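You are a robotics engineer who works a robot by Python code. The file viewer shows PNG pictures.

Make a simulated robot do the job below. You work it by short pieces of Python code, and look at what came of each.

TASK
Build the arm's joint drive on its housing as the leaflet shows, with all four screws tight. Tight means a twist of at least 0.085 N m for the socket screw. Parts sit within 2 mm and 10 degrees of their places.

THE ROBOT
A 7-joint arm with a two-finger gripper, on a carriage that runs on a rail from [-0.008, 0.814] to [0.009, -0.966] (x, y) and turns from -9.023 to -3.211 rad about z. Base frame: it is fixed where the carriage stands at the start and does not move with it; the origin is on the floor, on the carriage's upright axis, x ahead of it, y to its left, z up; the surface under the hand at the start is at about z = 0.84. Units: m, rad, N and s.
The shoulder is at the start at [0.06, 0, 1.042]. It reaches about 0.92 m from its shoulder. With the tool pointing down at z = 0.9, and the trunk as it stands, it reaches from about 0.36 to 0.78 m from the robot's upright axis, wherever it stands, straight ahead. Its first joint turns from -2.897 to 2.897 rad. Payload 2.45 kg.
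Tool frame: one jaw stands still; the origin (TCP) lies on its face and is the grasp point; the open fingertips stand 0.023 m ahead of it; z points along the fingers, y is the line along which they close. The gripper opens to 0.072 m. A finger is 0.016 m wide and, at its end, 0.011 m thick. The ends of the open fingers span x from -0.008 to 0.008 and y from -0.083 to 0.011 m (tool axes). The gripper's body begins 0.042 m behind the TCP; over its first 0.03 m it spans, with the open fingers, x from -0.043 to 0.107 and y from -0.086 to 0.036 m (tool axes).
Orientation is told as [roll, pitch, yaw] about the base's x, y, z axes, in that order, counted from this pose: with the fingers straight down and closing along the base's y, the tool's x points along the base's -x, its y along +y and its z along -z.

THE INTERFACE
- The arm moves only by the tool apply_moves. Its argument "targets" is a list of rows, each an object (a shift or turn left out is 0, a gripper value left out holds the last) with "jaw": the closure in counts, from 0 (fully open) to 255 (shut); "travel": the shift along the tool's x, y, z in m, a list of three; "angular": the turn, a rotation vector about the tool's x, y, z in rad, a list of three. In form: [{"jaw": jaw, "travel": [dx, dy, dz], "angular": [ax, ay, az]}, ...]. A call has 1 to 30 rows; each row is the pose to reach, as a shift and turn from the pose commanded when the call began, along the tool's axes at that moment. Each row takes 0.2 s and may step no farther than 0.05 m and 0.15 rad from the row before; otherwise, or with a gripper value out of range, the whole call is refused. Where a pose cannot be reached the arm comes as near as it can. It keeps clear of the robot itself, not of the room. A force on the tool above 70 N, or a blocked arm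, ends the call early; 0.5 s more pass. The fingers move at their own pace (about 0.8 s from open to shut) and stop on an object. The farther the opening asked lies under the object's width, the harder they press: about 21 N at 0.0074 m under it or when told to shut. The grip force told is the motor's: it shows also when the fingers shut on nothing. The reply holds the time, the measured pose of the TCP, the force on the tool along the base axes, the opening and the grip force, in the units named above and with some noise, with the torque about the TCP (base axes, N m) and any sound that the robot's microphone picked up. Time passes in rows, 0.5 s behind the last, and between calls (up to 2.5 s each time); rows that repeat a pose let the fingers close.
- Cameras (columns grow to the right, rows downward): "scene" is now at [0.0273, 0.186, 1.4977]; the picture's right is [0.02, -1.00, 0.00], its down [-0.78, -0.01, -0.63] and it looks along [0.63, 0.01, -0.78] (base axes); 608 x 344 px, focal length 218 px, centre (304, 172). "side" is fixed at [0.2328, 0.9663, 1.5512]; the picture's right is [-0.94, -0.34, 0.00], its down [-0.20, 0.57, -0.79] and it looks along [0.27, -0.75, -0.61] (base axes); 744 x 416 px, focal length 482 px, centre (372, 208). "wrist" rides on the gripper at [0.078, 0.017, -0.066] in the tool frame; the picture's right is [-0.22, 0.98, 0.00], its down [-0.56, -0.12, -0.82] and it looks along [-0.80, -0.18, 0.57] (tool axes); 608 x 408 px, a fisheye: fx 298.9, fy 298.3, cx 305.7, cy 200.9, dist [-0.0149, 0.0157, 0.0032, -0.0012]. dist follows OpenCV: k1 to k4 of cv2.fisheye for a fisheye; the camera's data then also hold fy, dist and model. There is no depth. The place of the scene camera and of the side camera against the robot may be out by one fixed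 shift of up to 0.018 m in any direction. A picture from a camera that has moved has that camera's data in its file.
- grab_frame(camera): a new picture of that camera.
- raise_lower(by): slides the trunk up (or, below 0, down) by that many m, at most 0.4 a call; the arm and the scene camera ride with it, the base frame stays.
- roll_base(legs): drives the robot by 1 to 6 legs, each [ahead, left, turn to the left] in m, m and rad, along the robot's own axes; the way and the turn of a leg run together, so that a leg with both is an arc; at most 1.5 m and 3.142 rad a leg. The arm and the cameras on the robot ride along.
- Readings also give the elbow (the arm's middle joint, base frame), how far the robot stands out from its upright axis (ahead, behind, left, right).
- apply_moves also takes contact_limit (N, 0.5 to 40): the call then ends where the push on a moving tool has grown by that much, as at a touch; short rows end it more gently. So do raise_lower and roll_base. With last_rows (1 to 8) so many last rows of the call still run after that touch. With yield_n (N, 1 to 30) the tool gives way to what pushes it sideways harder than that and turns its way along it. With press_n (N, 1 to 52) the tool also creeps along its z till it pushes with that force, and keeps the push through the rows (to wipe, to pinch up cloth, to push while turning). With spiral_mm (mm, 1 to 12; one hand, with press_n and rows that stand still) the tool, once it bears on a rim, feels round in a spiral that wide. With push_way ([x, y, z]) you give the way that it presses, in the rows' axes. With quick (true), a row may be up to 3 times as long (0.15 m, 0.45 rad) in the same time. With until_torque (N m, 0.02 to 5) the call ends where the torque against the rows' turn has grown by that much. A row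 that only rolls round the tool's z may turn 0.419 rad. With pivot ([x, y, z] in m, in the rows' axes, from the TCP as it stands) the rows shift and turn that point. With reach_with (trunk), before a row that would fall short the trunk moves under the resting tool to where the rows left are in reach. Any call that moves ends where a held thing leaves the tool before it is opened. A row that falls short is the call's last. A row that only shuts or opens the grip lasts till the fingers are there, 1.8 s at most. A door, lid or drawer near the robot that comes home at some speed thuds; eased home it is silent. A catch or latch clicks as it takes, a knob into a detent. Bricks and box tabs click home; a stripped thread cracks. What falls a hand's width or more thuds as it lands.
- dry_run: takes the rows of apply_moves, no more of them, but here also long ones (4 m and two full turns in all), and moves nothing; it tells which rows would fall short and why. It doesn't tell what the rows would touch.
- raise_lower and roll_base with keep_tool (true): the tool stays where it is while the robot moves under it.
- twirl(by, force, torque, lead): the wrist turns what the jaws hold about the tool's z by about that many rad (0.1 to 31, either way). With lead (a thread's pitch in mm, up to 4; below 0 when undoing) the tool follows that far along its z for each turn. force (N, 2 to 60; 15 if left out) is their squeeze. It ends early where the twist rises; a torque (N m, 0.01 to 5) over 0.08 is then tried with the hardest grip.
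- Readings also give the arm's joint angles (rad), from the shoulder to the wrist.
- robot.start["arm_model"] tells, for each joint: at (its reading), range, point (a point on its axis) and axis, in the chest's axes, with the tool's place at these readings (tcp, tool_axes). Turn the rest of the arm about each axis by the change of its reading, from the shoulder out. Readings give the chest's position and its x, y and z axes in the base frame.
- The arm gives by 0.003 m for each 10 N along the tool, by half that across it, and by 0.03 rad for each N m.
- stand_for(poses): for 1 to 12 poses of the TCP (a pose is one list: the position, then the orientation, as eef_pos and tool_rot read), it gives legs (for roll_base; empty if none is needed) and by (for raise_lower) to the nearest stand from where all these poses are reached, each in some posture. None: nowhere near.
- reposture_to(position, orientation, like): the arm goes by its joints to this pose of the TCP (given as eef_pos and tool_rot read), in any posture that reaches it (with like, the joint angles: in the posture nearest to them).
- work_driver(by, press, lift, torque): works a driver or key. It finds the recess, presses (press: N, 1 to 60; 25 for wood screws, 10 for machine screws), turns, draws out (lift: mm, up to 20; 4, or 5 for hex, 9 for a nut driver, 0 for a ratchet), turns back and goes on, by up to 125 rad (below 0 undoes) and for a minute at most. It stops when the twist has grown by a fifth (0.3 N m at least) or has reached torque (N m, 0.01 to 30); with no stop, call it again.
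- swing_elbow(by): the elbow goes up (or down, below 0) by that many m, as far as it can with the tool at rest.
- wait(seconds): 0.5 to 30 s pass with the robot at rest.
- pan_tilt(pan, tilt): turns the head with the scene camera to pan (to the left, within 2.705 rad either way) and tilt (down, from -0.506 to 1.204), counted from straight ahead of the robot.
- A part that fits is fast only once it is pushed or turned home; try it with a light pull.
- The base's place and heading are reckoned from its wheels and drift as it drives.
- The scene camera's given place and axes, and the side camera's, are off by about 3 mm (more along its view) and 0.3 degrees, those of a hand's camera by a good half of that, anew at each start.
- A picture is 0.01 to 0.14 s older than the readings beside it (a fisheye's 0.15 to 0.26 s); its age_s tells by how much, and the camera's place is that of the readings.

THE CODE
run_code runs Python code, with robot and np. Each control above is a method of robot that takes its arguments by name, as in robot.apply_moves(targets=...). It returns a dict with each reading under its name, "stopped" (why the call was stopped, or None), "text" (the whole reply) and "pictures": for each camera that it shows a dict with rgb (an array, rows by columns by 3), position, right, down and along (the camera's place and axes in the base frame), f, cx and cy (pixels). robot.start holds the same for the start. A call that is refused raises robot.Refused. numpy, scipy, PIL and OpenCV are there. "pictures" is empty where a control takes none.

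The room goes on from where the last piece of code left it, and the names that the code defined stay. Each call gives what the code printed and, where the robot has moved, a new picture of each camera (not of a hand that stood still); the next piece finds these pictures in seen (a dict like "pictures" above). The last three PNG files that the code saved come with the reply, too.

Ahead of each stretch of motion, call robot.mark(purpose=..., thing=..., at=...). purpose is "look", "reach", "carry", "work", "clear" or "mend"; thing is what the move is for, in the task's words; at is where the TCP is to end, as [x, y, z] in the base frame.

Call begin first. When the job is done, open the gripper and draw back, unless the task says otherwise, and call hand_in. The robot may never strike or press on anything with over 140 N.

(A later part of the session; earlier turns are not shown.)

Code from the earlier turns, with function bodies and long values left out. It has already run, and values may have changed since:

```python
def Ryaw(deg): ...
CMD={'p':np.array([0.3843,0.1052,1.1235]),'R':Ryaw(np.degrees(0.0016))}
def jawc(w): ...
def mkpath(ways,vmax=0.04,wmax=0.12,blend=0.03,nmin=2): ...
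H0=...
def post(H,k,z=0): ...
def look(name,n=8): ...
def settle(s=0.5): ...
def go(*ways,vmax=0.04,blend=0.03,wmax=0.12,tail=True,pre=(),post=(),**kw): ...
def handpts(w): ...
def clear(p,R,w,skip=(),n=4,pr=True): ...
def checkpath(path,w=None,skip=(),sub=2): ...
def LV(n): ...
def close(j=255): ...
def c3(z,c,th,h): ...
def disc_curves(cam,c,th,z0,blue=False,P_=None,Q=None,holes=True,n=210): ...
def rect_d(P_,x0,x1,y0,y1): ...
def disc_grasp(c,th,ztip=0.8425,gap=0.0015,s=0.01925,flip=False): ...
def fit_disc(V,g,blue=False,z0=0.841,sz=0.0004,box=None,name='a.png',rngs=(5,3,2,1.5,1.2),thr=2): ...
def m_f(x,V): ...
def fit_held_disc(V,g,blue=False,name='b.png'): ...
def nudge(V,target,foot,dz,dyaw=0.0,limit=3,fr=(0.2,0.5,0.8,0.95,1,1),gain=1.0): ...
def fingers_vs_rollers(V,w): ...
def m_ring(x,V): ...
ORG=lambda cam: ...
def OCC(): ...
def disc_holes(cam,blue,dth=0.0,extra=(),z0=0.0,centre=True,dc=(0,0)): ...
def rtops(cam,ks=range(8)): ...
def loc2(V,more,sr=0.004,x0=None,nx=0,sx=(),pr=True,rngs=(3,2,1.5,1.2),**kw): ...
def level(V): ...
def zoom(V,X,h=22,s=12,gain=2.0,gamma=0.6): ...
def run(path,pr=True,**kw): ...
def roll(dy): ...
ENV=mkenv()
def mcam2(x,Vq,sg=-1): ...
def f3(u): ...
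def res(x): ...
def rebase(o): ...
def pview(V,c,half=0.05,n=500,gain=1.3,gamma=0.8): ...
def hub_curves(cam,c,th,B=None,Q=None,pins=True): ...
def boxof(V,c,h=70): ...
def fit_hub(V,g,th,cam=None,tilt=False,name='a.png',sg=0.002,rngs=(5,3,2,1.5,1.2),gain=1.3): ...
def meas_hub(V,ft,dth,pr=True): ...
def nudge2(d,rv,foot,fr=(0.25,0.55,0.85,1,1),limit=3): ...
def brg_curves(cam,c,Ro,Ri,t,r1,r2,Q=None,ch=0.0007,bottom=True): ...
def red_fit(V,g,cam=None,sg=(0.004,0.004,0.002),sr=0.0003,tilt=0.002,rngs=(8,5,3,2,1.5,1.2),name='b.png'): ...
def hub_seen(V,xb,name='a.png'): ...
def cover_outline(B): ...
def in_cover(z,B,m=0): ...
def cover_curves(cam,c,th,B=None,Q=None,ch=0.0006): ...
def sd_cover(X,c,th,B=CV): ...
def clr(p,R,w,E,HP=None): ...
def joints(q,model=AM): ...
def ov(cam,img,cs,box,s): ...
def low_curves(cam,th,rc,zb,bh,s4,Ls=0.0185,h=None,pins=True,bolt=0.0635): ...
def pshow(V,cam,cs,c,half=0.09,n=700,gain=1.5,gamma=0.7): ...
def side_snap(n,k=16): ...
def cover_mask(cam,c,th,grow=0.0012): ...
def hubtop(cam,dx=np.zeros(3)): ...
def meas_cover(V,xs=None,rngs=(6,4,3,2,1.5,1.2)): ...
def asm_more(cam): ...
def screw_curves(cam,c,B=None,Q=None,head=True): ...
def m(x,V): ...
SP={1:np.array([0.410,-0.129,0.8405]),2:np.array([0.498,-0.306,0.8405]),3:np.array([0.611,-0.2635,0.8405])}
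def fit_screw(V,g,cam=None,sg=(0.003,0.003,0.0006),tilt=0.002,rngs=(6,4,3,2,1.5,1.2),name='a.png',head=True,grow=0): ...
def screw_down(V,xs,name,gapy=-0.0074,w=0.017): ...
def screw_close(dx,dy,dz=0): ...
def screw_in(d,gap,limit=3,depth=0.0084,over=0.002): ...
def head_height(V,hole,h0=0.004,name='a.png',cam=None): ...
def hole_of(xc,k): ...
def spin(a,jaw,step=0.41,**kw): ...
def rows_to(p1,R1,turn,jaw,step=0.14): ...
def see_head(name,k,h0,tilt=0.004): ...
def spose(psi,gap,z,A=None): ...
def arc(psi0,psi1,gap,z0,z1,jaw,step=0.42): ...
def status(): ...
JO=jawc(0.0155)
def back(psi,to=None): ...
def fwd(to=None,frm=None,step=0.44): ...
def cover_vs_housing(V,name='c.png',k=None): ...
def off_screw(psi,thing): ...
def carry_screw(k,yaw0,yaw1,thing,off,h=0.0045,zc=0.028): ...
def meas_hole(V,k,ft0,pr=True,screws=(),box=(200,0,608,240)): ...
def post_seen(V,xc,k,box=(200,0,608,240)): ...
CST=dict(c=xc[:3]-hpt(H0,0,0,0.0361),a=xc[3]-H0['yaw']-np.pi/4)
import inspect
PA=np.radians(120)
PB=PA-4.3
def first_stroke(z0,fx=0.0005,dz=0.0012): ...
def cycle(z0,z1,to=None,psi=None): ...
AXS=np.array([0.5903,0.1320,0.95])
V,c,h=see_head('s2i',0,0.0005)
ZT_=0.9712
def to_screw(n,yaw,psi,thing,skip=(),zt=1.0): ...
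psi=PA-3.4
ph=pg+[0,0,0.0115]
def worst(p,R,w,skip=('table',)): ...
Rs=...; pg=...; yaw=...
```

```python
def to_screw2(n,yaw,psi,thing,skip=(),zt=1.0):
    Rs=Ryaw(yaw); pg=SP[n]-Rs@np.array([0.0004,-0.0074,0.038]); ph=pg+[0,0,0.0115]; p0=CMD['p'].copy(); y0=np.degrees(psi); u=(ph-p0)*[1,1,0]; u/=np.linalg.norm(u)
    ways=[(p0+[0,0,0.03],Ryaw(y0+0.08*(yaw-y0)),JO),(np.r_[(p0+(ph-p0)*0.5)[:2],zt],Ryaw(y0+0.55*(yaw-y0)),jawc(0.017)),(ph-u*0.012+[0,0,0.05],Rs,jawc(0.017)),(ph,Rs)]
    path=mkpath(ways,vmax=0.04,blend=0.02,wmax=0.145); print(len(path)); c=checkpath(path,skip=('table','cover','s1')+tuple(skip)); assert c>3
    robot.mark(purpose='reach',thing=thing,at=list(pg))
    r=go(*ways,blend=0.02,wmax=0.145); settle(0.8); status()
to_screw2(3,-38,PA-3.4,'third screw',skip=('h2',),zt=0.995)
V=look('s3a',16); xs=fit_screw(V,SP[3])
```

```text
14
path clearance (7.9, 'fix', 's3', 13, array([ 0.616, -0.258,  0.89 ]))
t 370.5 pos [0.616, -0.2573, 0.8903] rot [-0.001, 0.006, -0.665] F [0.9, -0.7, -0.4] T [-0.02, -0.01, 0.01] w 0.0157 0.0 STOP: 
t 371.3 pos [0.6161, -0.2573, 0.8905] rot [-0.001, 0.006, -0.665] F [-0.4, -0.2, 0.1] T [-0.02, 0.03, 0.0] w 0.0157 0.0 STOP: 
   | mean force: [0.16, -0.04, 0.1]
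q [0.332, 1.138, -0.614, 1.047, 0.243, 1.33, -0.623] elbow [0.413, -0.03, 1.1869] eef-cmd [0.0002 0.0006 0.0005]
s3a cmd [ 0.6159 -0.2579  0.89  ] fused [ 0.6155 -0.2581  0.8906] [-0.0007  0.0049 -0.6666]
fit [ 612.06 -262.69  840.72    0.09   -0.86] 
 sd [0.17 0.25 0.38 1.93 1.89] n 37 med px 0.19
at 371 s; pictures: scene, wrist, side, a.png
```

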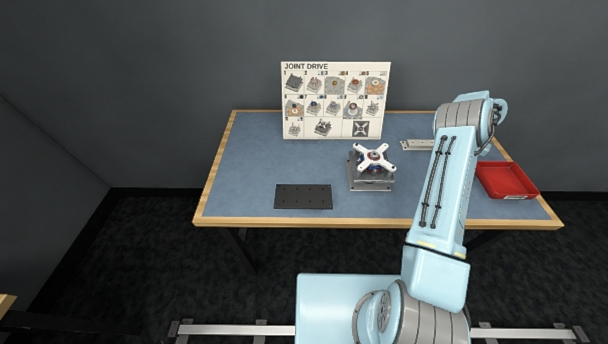

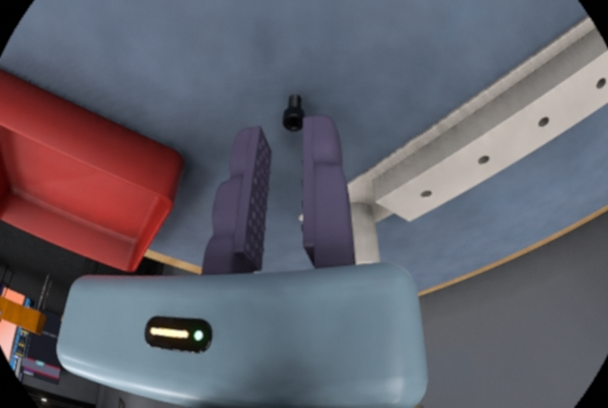

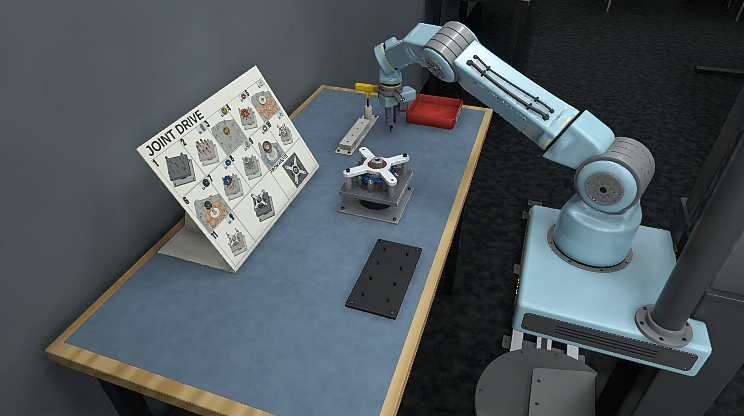

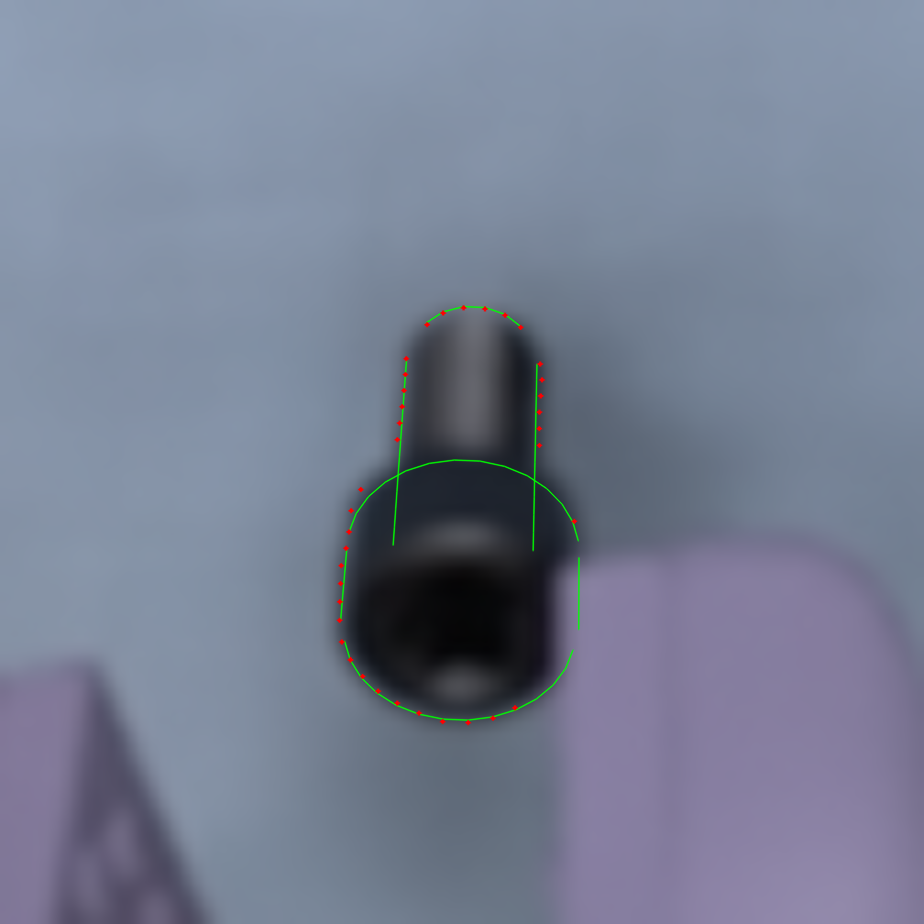

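```python
V,xs,ft=screw_down(V,xs,'s3b')
```

```text
d [ 0.0016  0.0008 -0.0119]
t 372.9 pos [0.6174, -0.2578, 0.8774] rot [-0.001, 0.006, -0.665] F [0.0, -0.5, 0.0] T [-0.02, 0.02, -0.02] w 0.0157 0.0 STOP: 
t 373.4 pos [0.6173, -0.258, 0.8775] rot [-0.001, 0.006, -0.665] F [-0.8, -0.2, 0.2] T [0.0, 0.0, -0.04] w 0.0157 0.1 STOP: 
   | mean force: [-0.34, -0.07, -0.1]
s3b cmd [ 0.6175 -0.2571  0.8781] fused [ 0.6171 -0.2573  0.878 ] [-0.0009  0.0053 -0.6666]
fit [ 611.56 -262.21  841.77   -0.26   -0.3 ] 
 sd [0.17 0.24 0.31 1.93 1.87] n 48 med px 0.22
tip in tool [ 0.0012 -0.0073  0.0362]
at 373 s; pictures: scene, wrist, side, a.png
```

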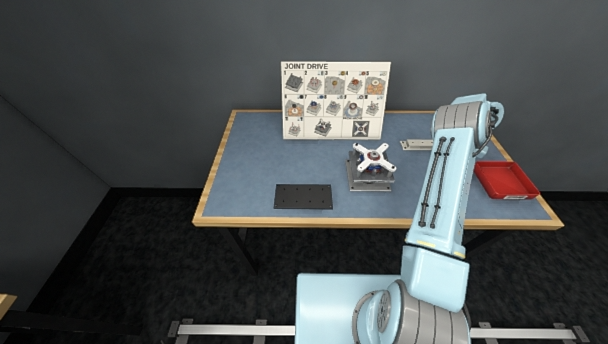

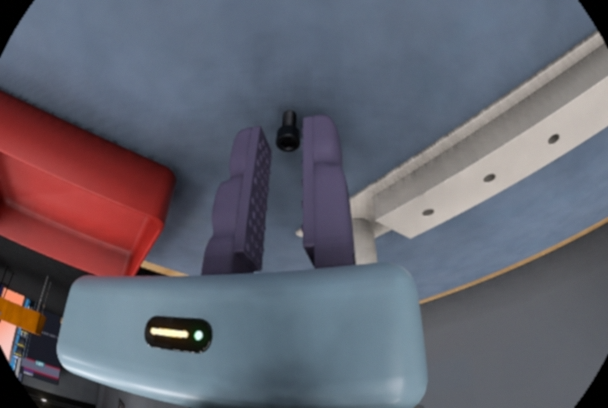

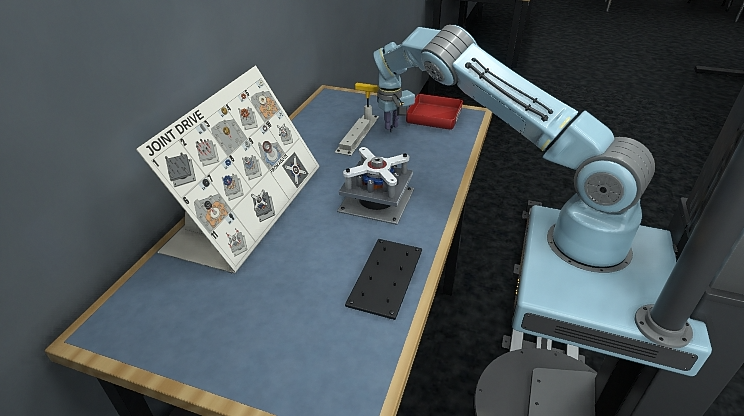

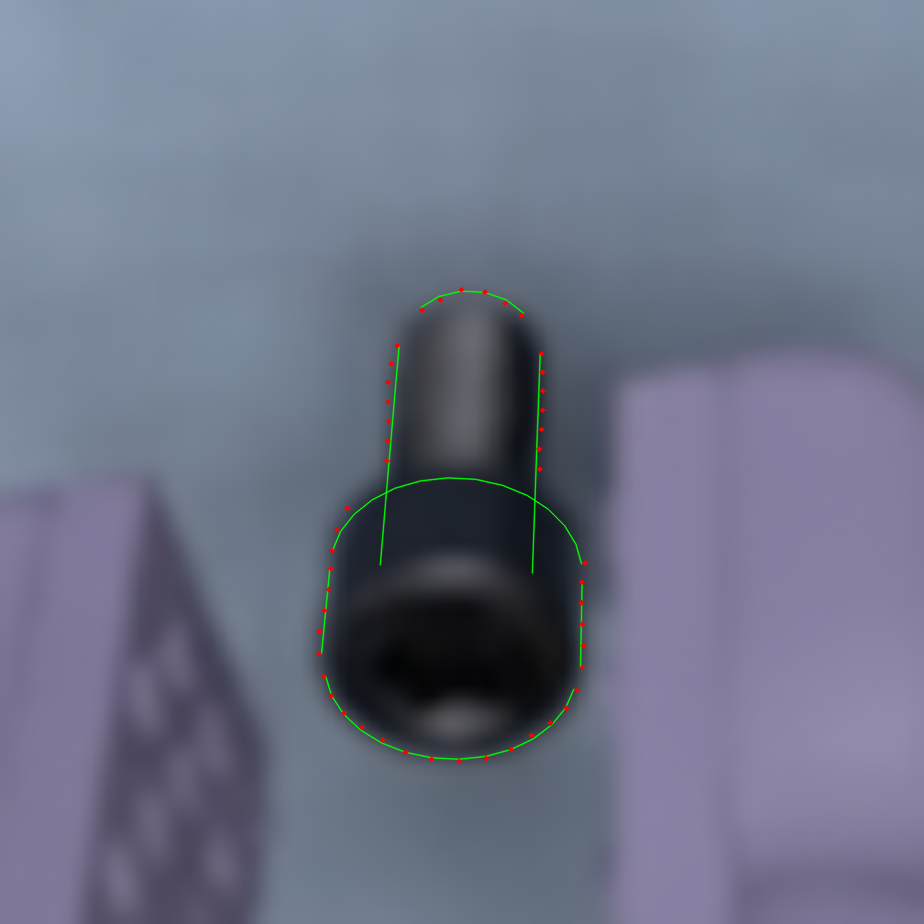

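```python
r=screw_close(0.0005,-0.0015,-0.0008)
V=look('s3c',16); xs=fit_screw(V,xs[:3]+CMD['R']@np.array([0,0.001,0]),sg=(0.002,0.002,0.0006),tilt=0.02,rngs=(4,3,2,1.5,1.2),grow=-2); tp,tR=V['fp']; ft=tR.T@(xs[:3]-tp); print('tip in tool',ft)
```

```text
t 374.9 pos [0.6187, -0.259, 0.8779] rot [-0.001, 0.006, -0.665] F [-0.1, -0.1, -0.3] T [0.02, -0.01, -0.02] w 0.0088 20.7 STOP: 
   | mean force: [-0.18, 0.24, -0.06]
s3c cmd [ 0.6162 -0.2579  0.8789] fused [ 0.6164 -0.2586  0.8786] [-0.0007  0.0055 -0.6671]
fit [ 612.65 -261.68  842.32    6.63    7.26] 
 sd [0.23 0.31 0.49 9.92 8.03] n 30 med px 0.17
tip in tool [ 0.0008 -0.0047  0.0363]
at 375 s; pictures: scene, wrist, side, a.png
```

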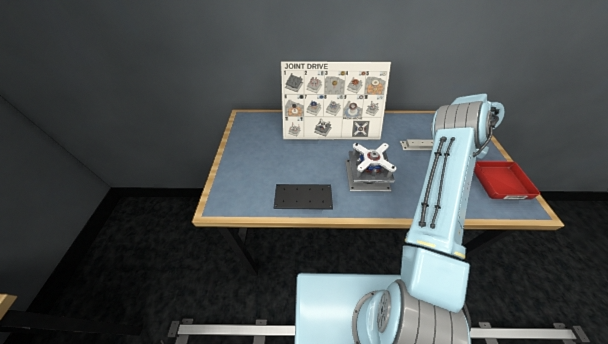

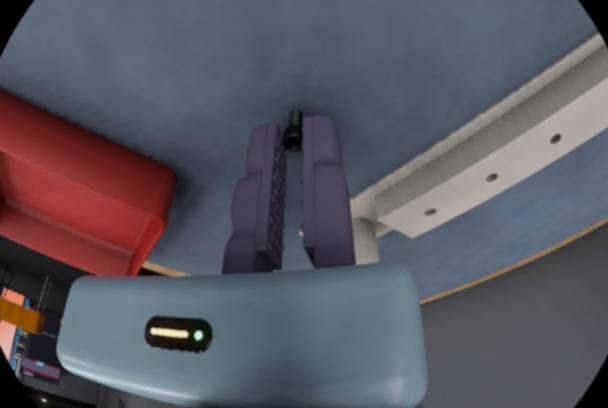

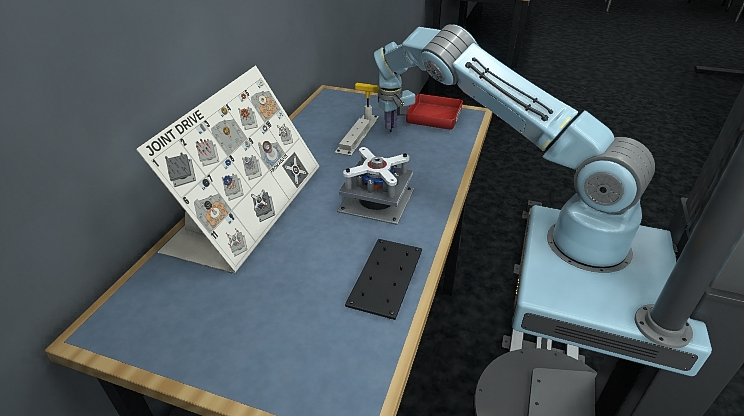

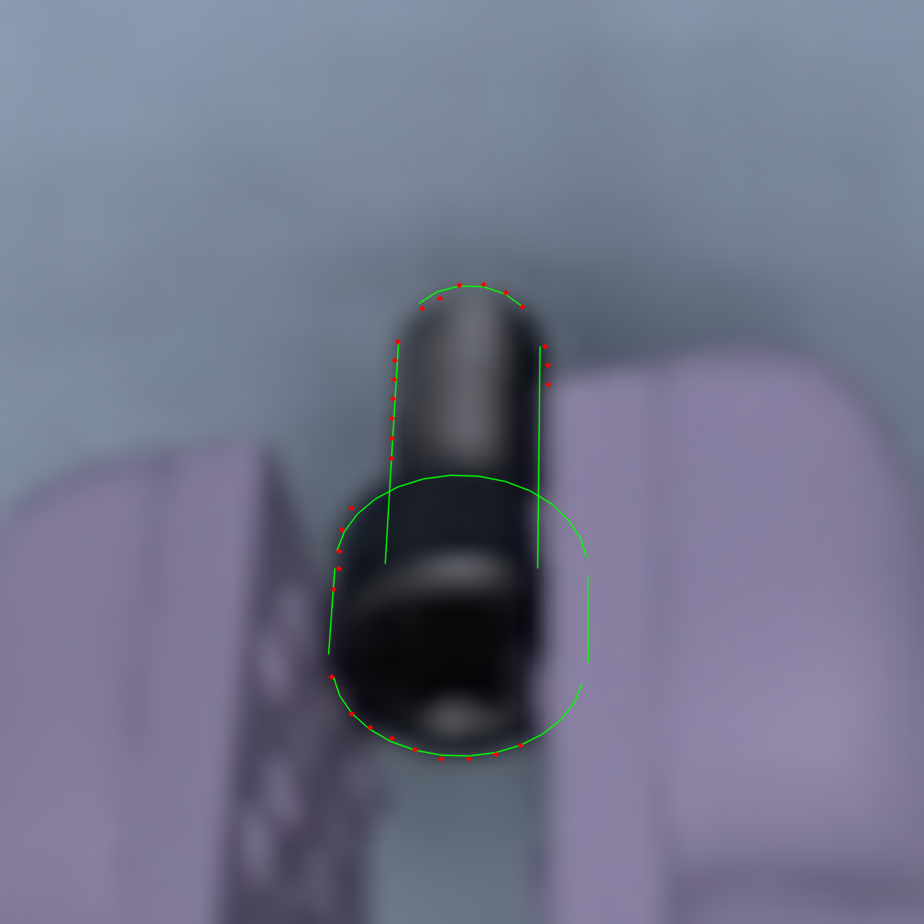

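```python
ftS=np.array([0.0007,-0.0047,0.0366]); ENV.pop('s3',None)
carry_screw(3,-38,110,'third screw',np.array([0.0003,0.0008,0]))
CST['c']=np.array([0.0003,0.0012,0.0005]); CST['a']=0.004
V=look('s3d',16); hole,ftS2,xc=meas_hole(V,3,ftS,screws=(0,2))
dp=post_seen(V,xc,3); print('post - hole',dp)
```

```text
21
path clearance (18.2, 'mov', 'cover', 20, array([0.586, 0.028, 0.986]))
tip clearance [65, 69, 77, 85, 94, 104, 114, 125, 134, 135, 135, 120, 104, 89, 73, 59, 45, 34, 29, 19, 5]
t 379.8 pos [0.5859, 0.0284, 0.9858] rot [0.003, -0.001, 1.913] F [-0.5, -0.4, 0.4] T [-0.03, 0.04, 0.01] w 0.0088 20.5 STOP: 
t 380.8 pos [0.5859, 0.0283, 0.986] rot [0.003, -0.003, 1.913] F [-0.1, 0.2, 0.0] T [-0.01, -0.04, 0.02] w 0.0088 20.8 STOP: 
   | mean force: [-0.03, 0.06, -0.1]
q [0.152, 0.616, -0.017, 1.67, -0.255, 1.002, -2.351] elbow [0.3242, 0.0738, 1.3508] eef-cmd [-0.0004  0.0005 -0.0001]
s3d cmd [0.5863 0.0278 0.9861] fused [0.5862 0.0283 0.9866] [ 0.0033 -0.002   1.9111]
fit [539.7   80.   937.64 799.62   2.67   2.11] 
 sd [0.07 0.12 0.12 0.84 0.89 1.59] n 111 med px 0.18
fit [ 0.28 -4.71 36.81 10.76 10.29] 
 sd [0.23 0.08 0.27 8.06 5.09] n 31 med px 0.22
cover-H0 [0.001 0.001 0.001] ang 0.2994511900168533 hole local corr [ 0.0005 -0.0001  0.    ] 
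tip in tool [ 0.0003 -0.0047  0.0368] hole - tip [ 0.0019 -0.0006 -0.004 ]
fit [-0.64 -1.75 -0.31 -0.27 -0.56  0.47] 
 sd [0.24 0.25 0.24 1.65 1.29 0.85] n 123 med px 0.17
tool in housing frame [0.5856 0.0266 0.9862] [ 0.0028 -0.0016  1.9116]
cover vs housing [ 0.0004 -0.0008  0.0368] 0.3264990570604951 holes vs posts [array([ 0.0001, -0.0005]), array([ 0.0001, -0.0011]), array([ 0.0007, -0.0011]), array([ 0.0007, -0.0005])] fused-vis [0.0006 0.0018 0.0003]
post - hole [-0.0007  0.0005 -0.    ]
at 381 s; pictures: scene, wrist, side, b.png, a.png, c.png
```

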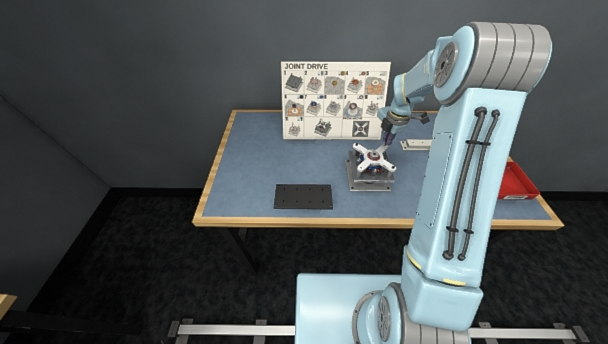

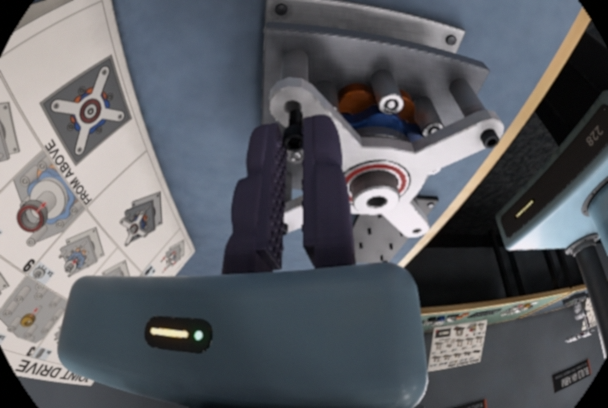

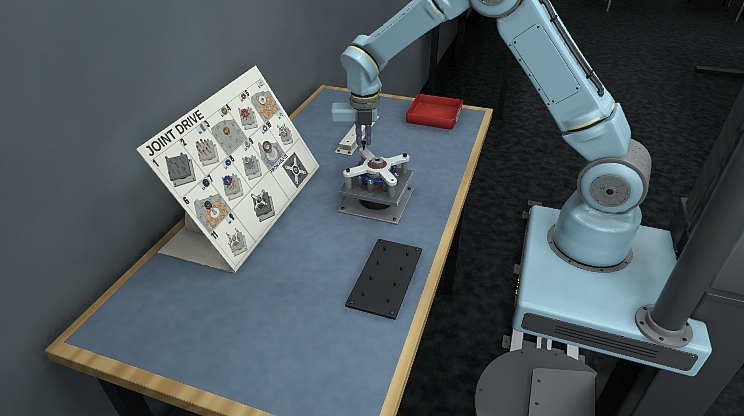

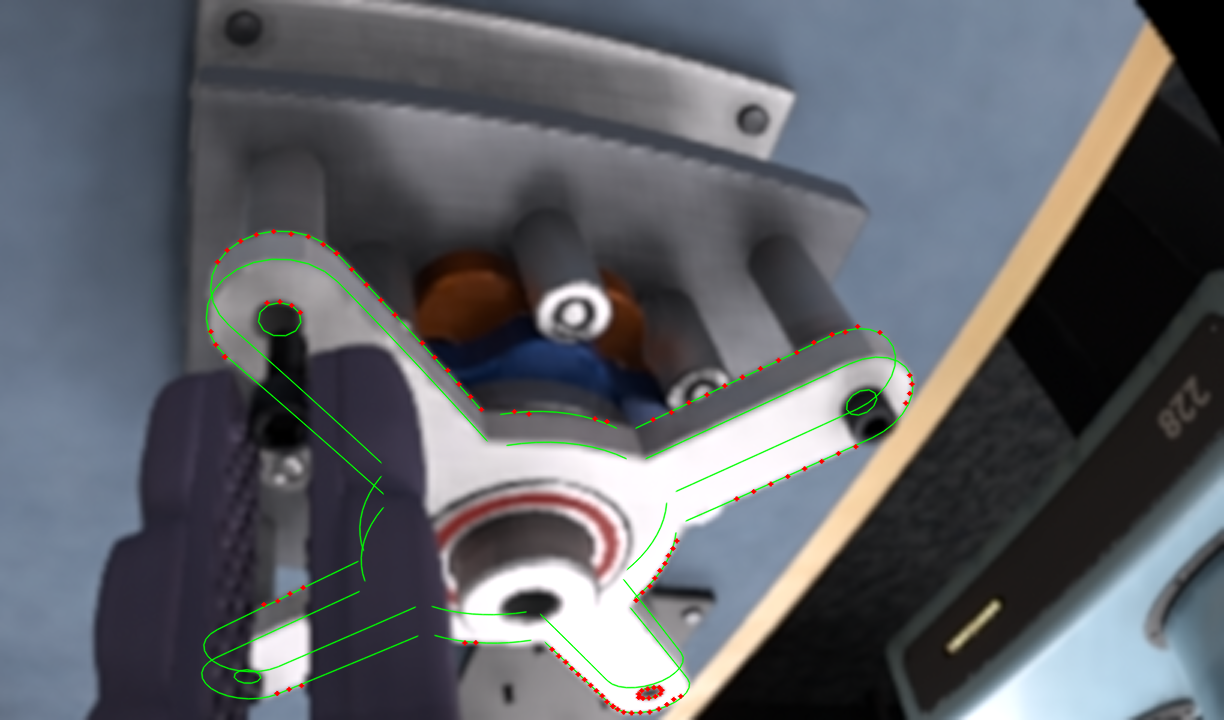

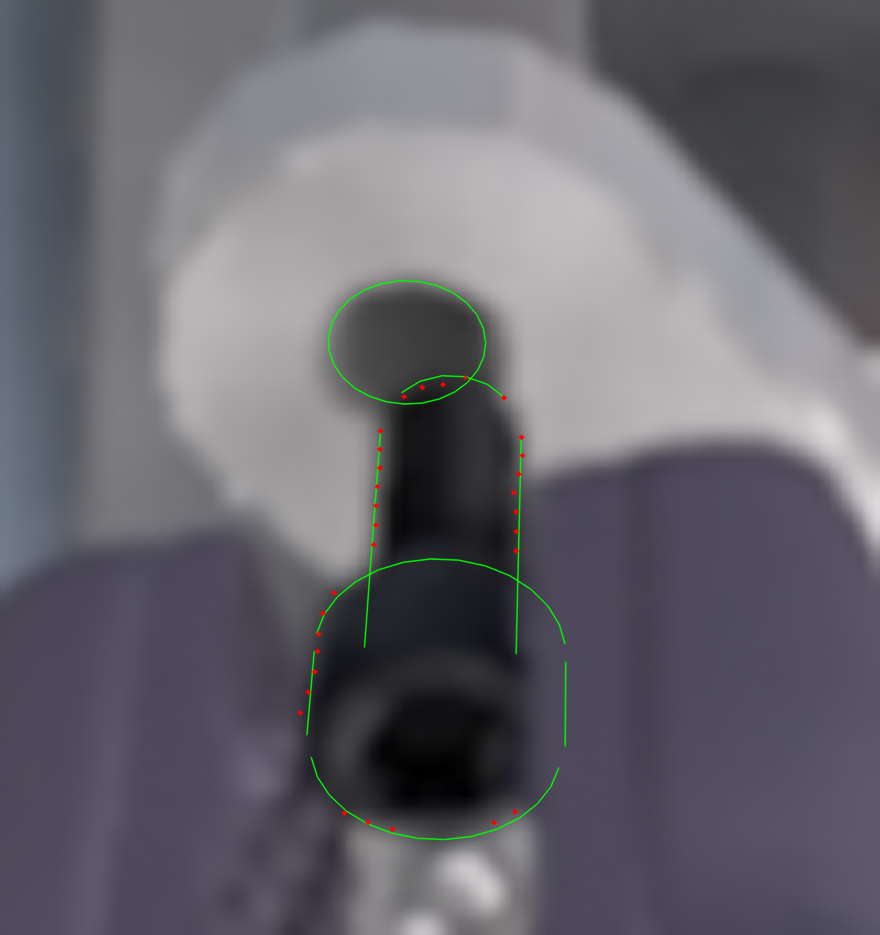

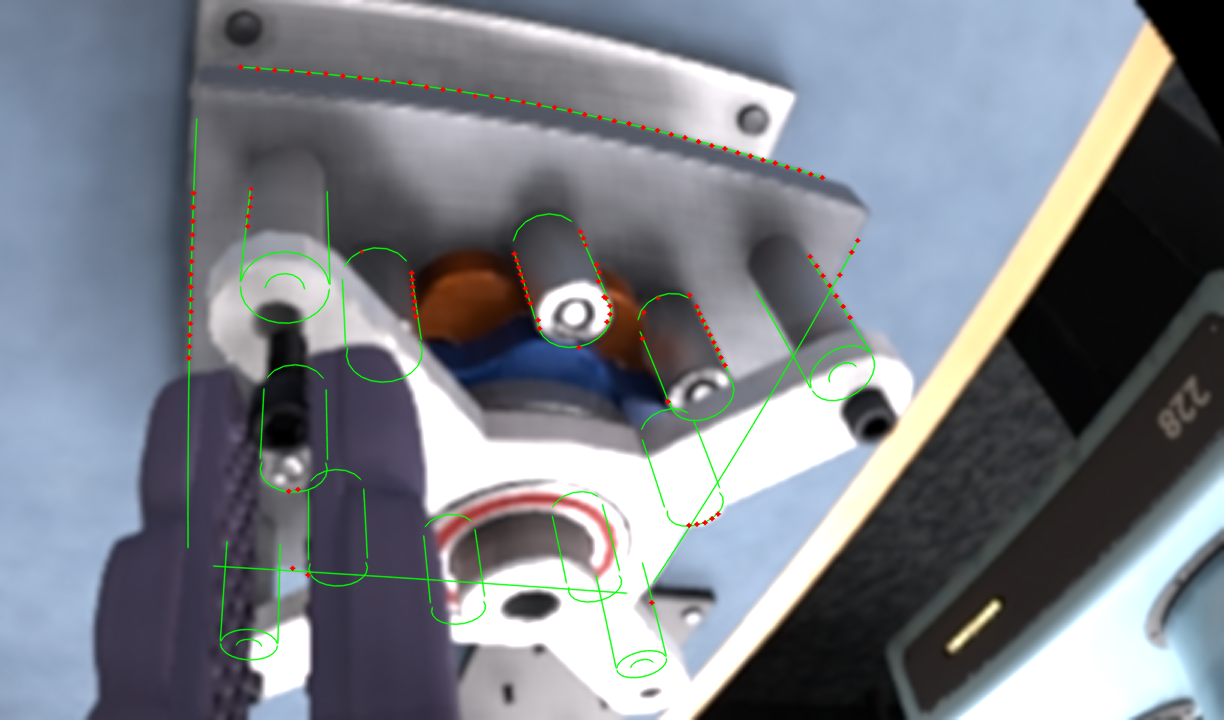

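```python
r=screw_in((0.0011,-0.0002),0.004); settle(0.6); status()
V=look('s3e',16); hole,ftS2,xc=meas_hole(V,3,ftS,screws=(0,2))
print('axis by cmd',CMD['p']+CMD['R']@np.array([0.0002,-0.0043,0.038]),'post',post(H0,3))
```

```text
t 383.0 pos [0.5878, 0.0262, 0.9734] rot [0.003, -0.003, 1.913] F [0.4, -0.2, 0.4] T [-0.01, 0.03, 0.0] w 0.0088 21.2 STOP: stopped in row 8: the force on the tool changed by as much as was asked; the commanded pose now lies on the row's line, as far along as the tool got
went 12.8 of 12.4 eef [ 0.0019 -0.0021 -0.0126]
t 383.6 pos [0.5878, 0.0262, 0.9734] rot [0.005, -0.003, 1.913] F [-3.9, 0.1, 0.1] T [0.0, 0.02, 0.01] w 0.0088 21.0 STOP: 
   | mean force: [-2.01, -0.29, -0.04]
q [0.157, 0.639, -0.012, 1.672, -0.25, 0.976, -2.344] elbow [0.3279, 0.0707, 1.3459] eef-cmd [ 0.0004 -0.0014 -0.0005]
s3e cmd [0.5874 0.0276 0.9739] fused [0.588  0.0269 0.9742] [ 0.0043 -0.0022  1.9123]
fit [539.95  80.07 937.61 801.6    0.86   1.69] 
 sd [0.08 0.16 0.14 0.94 0.95 1.66] n 93 med px 0.18
fit [ 0.75 -4.67 36.67  1.53 -1.9 ] 
 sd [0.28 0.13 0.27 8.9  8.13] n 20 med px 0.28
cover-H0 [0.0013 0.0011 0.001 ] ang 0.41259644373214144 hole local corr [0. 0. 0.] 
tip in tool [ 0.0007 -0.0047  0.0367] hole - tip [-0.0001  0.0016  0.0083]
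axis by cmd [0.5916 0.0289 0.9359] post [0.5907 0.0279 0.9005]
at 384 s; pictures: scene, wrist, side, b.png, a.png
```

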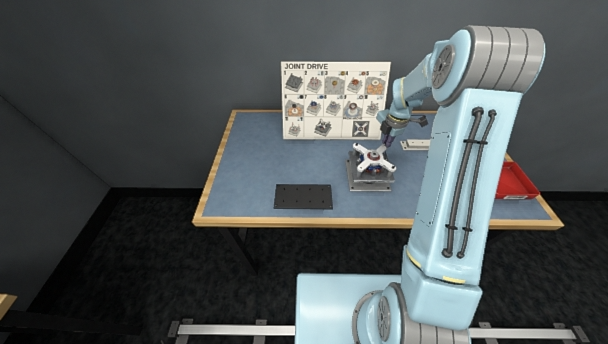

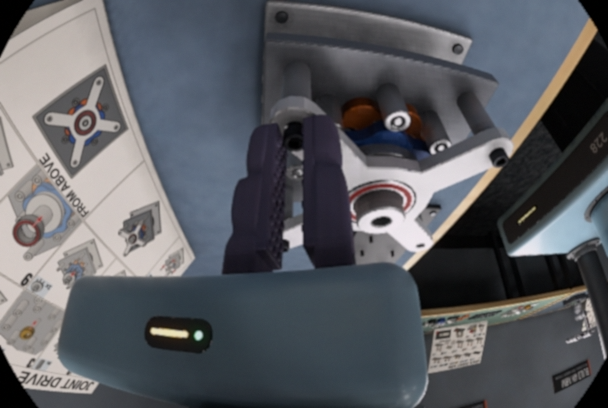

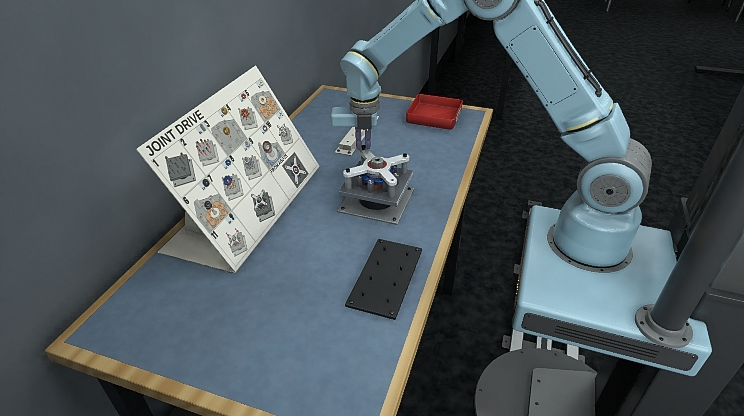

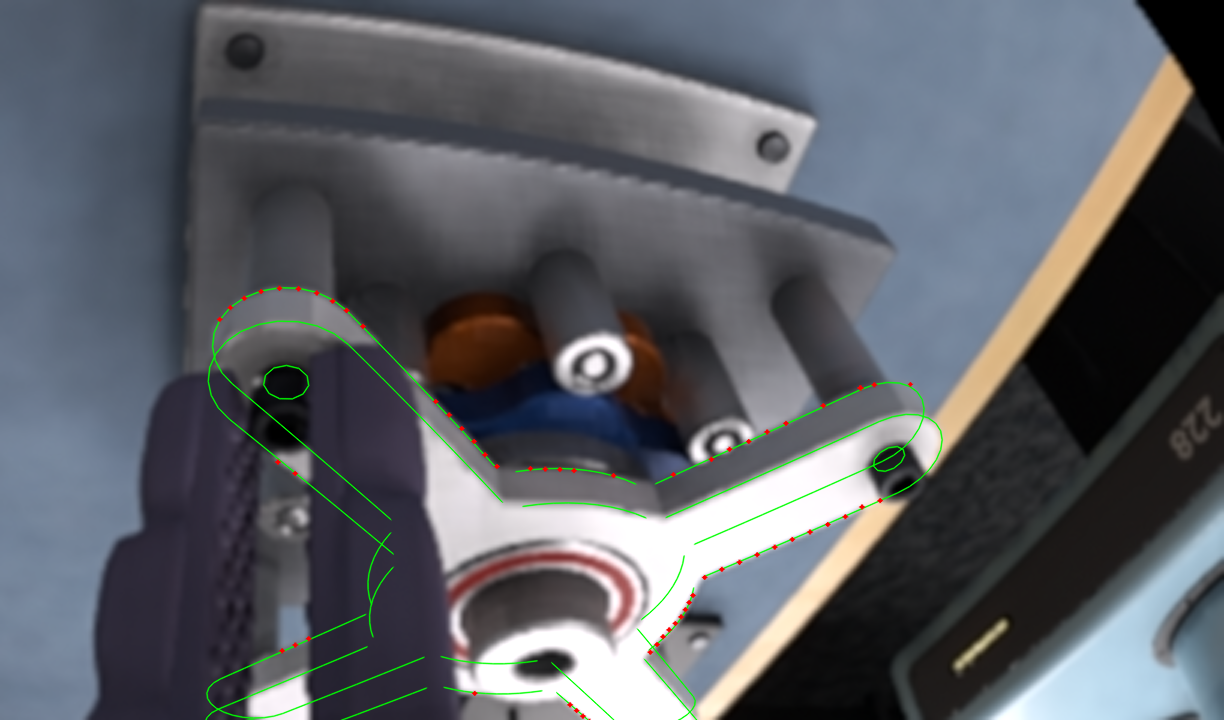

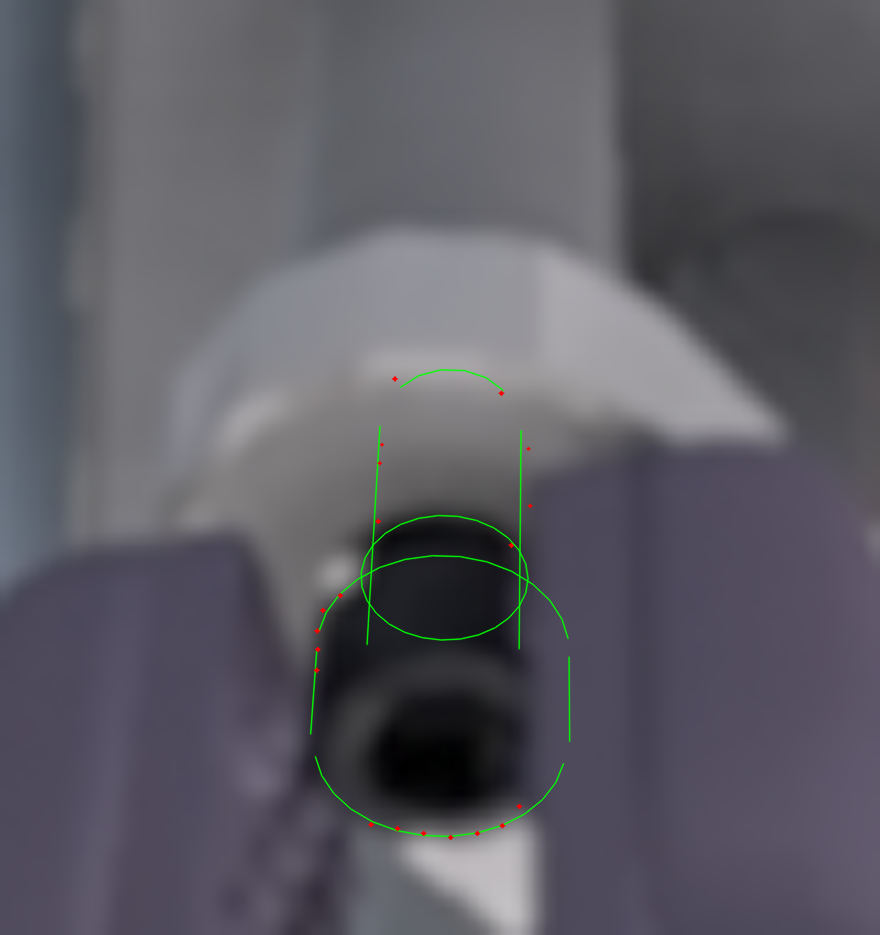

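```python
AXS=np.array([0.5910,0.0286,0.95]); PA=np.radians(110); PB=PA-4.3
robot.mark(purpose='work',thing='third screw',at=list(spose(PB,0,0.9712)[0]))
path=first_stroke(CMD['p'][2],fx=0.0003); print(path[0][0],path[-1][0], checkpath(path,w=0.009,skip=('table','cover')))
r=run(path,quick=True); status()
p,R=CMD['p'].copy(),CMD['R'].copy()
r=run([(p+[0,0,z],R,255) for z in (0.0008,0.0016,0.0024,0.003)],contact_limit=4); status()
```

```text
path clearance (13.1, 'mov', 'post3', 11, array([0.594, 0.025, 0.973]))
[0.5867 0.0291 0.9735] [0.5937 0.0253 0.9727] 13.1
t 386.3 pos [0.5949, 0.0248, 0.9723] rot [0.005, -0.001, -2.39] F [-1.4, -1.7, 0.9] T [0.04, 0.01, 0.03] w 0.0088 20.7 STOP: 
q [-0.508, 1.004, -1.194, 1.649, 0.581, 1.431, 1.059] elbow [0.3829, 0.256, 1.2491] eef-cmd [ 0.0012 -0.0005 -0.0004]
t 387.5 pos [0.5949, 0.0249, 0.9723] rot [0.003, -0.001, -2.387] F [-0.4, -0.5, 0.7] T [-0.02, 0.02, -0.02] w 0.0088 20.9 STOP: stopped in row 4: the force on the tool changed by as much as was asked; the commanded pose now lies on the row's line, as far along as the tool got
q [-0.506, 1.002, -1.194, 1.649, 0.581, 1.429, 1.058] elbow [0.384, 0.256, 1.2499] eef-cmd [ 0.0012 -0.0004 -0.0014]
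at 387 s; pictures: scene, wrist, side
```

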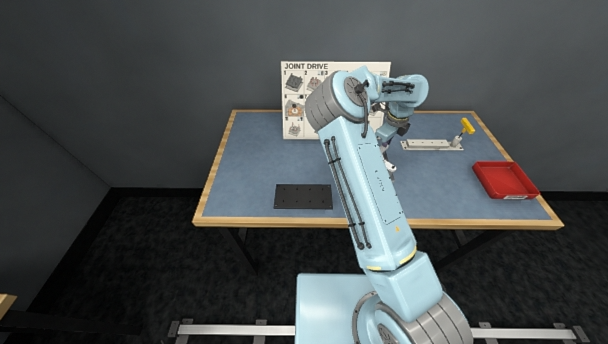

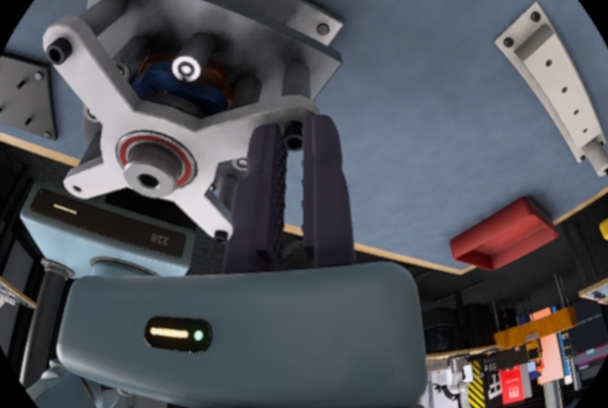

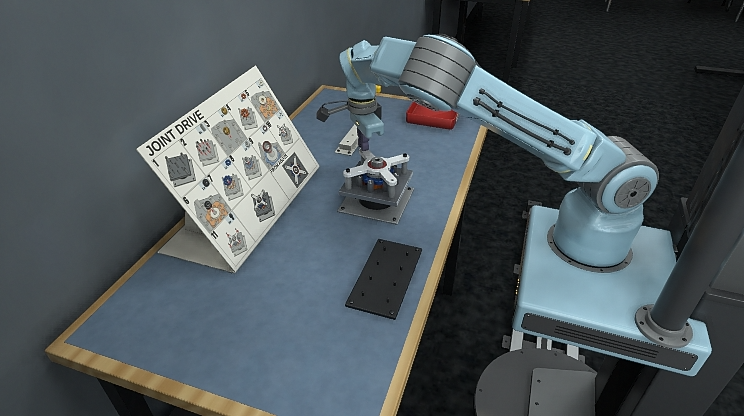

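```python
AXS=np.array([0.5908,0.0283,0.95])
for z0,z1,to in ((0.9735,0.9726,PB),(0.9727,0.9719,PB),(0.9720,0.9714,PB),(0.9716,0.9712,PB),(0.9714,0.9711,PA-3.4)):
    path=cycle(z0,z1,to=to)
    r=run(path,quick=True); status()
    if r['stopped']: break
settle(0.6)
V,c,h=see_head('s3f',3,0.0005)
```

```text
t 393.6 pos [0.5961, 0.0253, 0.9723] rot [-0.004, 0.003, -2.385] F [2.5, 2.5, -0.7] T [0.04, -0.03, -0.04] w 0.0084 21.4 STOP: 
q [-0.501, 0.998, -1.187, 1.648, 0.578, 1.436, 1.051] elbow [0.382, 0.2518, 1.2511] eef-cmd [ 0.0023  0.0001 -0.0003]
t 399.4 pos [0.5948, 0.0239, 0.9703] rot [-0.004, 0.001, -2.387] F [1.0, -0.5, 2.7] T [0.04, 0.06, -0.02] w 0.0084 20.4 STOP: 
q [-0.497, 1.0, -1.178, 1.648, 0.578, 1.426, 1.058] elbow [0.3804, 0.2463, 1.2509] eef-cmd [ 0.001  -0.0013 -0.0016]
t 405.3 pos [0.5959, 0.0247, 0.9698] rot [-0.001, 0.0, -2.388] F [2.7, 2.4, 0.2] T [0.03, -0.01, -0.02] w 0.0084 20.9 STOP: 
q [-0.501, 1.004, -1.185, 1.651, 0.581, 1.428, 1.058] elbow [0.3797, 0.2527, 1.2499] eef-cmd [ 0.0021 -0.0005 -0.0016]
t 411.1 pos [0.597, 0.0248, 0.97] rot [0.005, 0.0, -2.39] F [4.8, -0.9, 0.7] T [0.01, -0.15, -0.01] w 0.0084 20.3 STOP: 
q [-0.501, 0.991, -1.169, 1.656, 0.581, 1.401, 1.075] elbow [0.3816, 0.2514, 1.2517] eef-cmd [ 0.0032 -0.0004 -0.0012]
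t 416.9 pos [0.5972, 0.0288, 0.97] rot [0.003, 0.002, -1.485] F [3.9, 3.9, -0.3] T [0.09, -0.09, 0.01] w 0.0084 20.4 STOP: 
q [-0.403, 0.852, -0.922, 1.653, 0.436, 1.22, 0.384] elbow [0.3689, 0.2132, 1.2903] eef-cmd [ 0.0021  0.0001 -0.0011]
t 417.4 pos [0.5972, 0.0288, 0.97] rot [0.003, 0.0, -1.486] F [1.7, 5.5, -0.2] T [0.1, -0.05, -0.02] w 0.0084 20.5 STOP: 
   | mean force: [2.54, 3.79, -0.22]
s3f cmd [0.5951 0.0287 0.9711] fused [0.596  0.0291 0.9709] [ 0.0034  0.0004 -1.488 ]
fit [538.75  78.88 936.97 801.77   0.41   0.51  31.9   22.2    8.4   11.01   3.15] 
 sd [0.08 0.06 0.13 0.87 1.52 1.31 0.02 0.02 0.02 0.02 0.02] n 91 med px 0.14
head underside over cover 1.67 mm side [ 0.0002 -0.0001]
head underside in tool [-0.0006 -0.0047  0.0239] cover [ 0.     -0.0001  0.0365] 0.42236040473944314
at 417 s; pictures: scene, wrist, side, b.png, a.png
```

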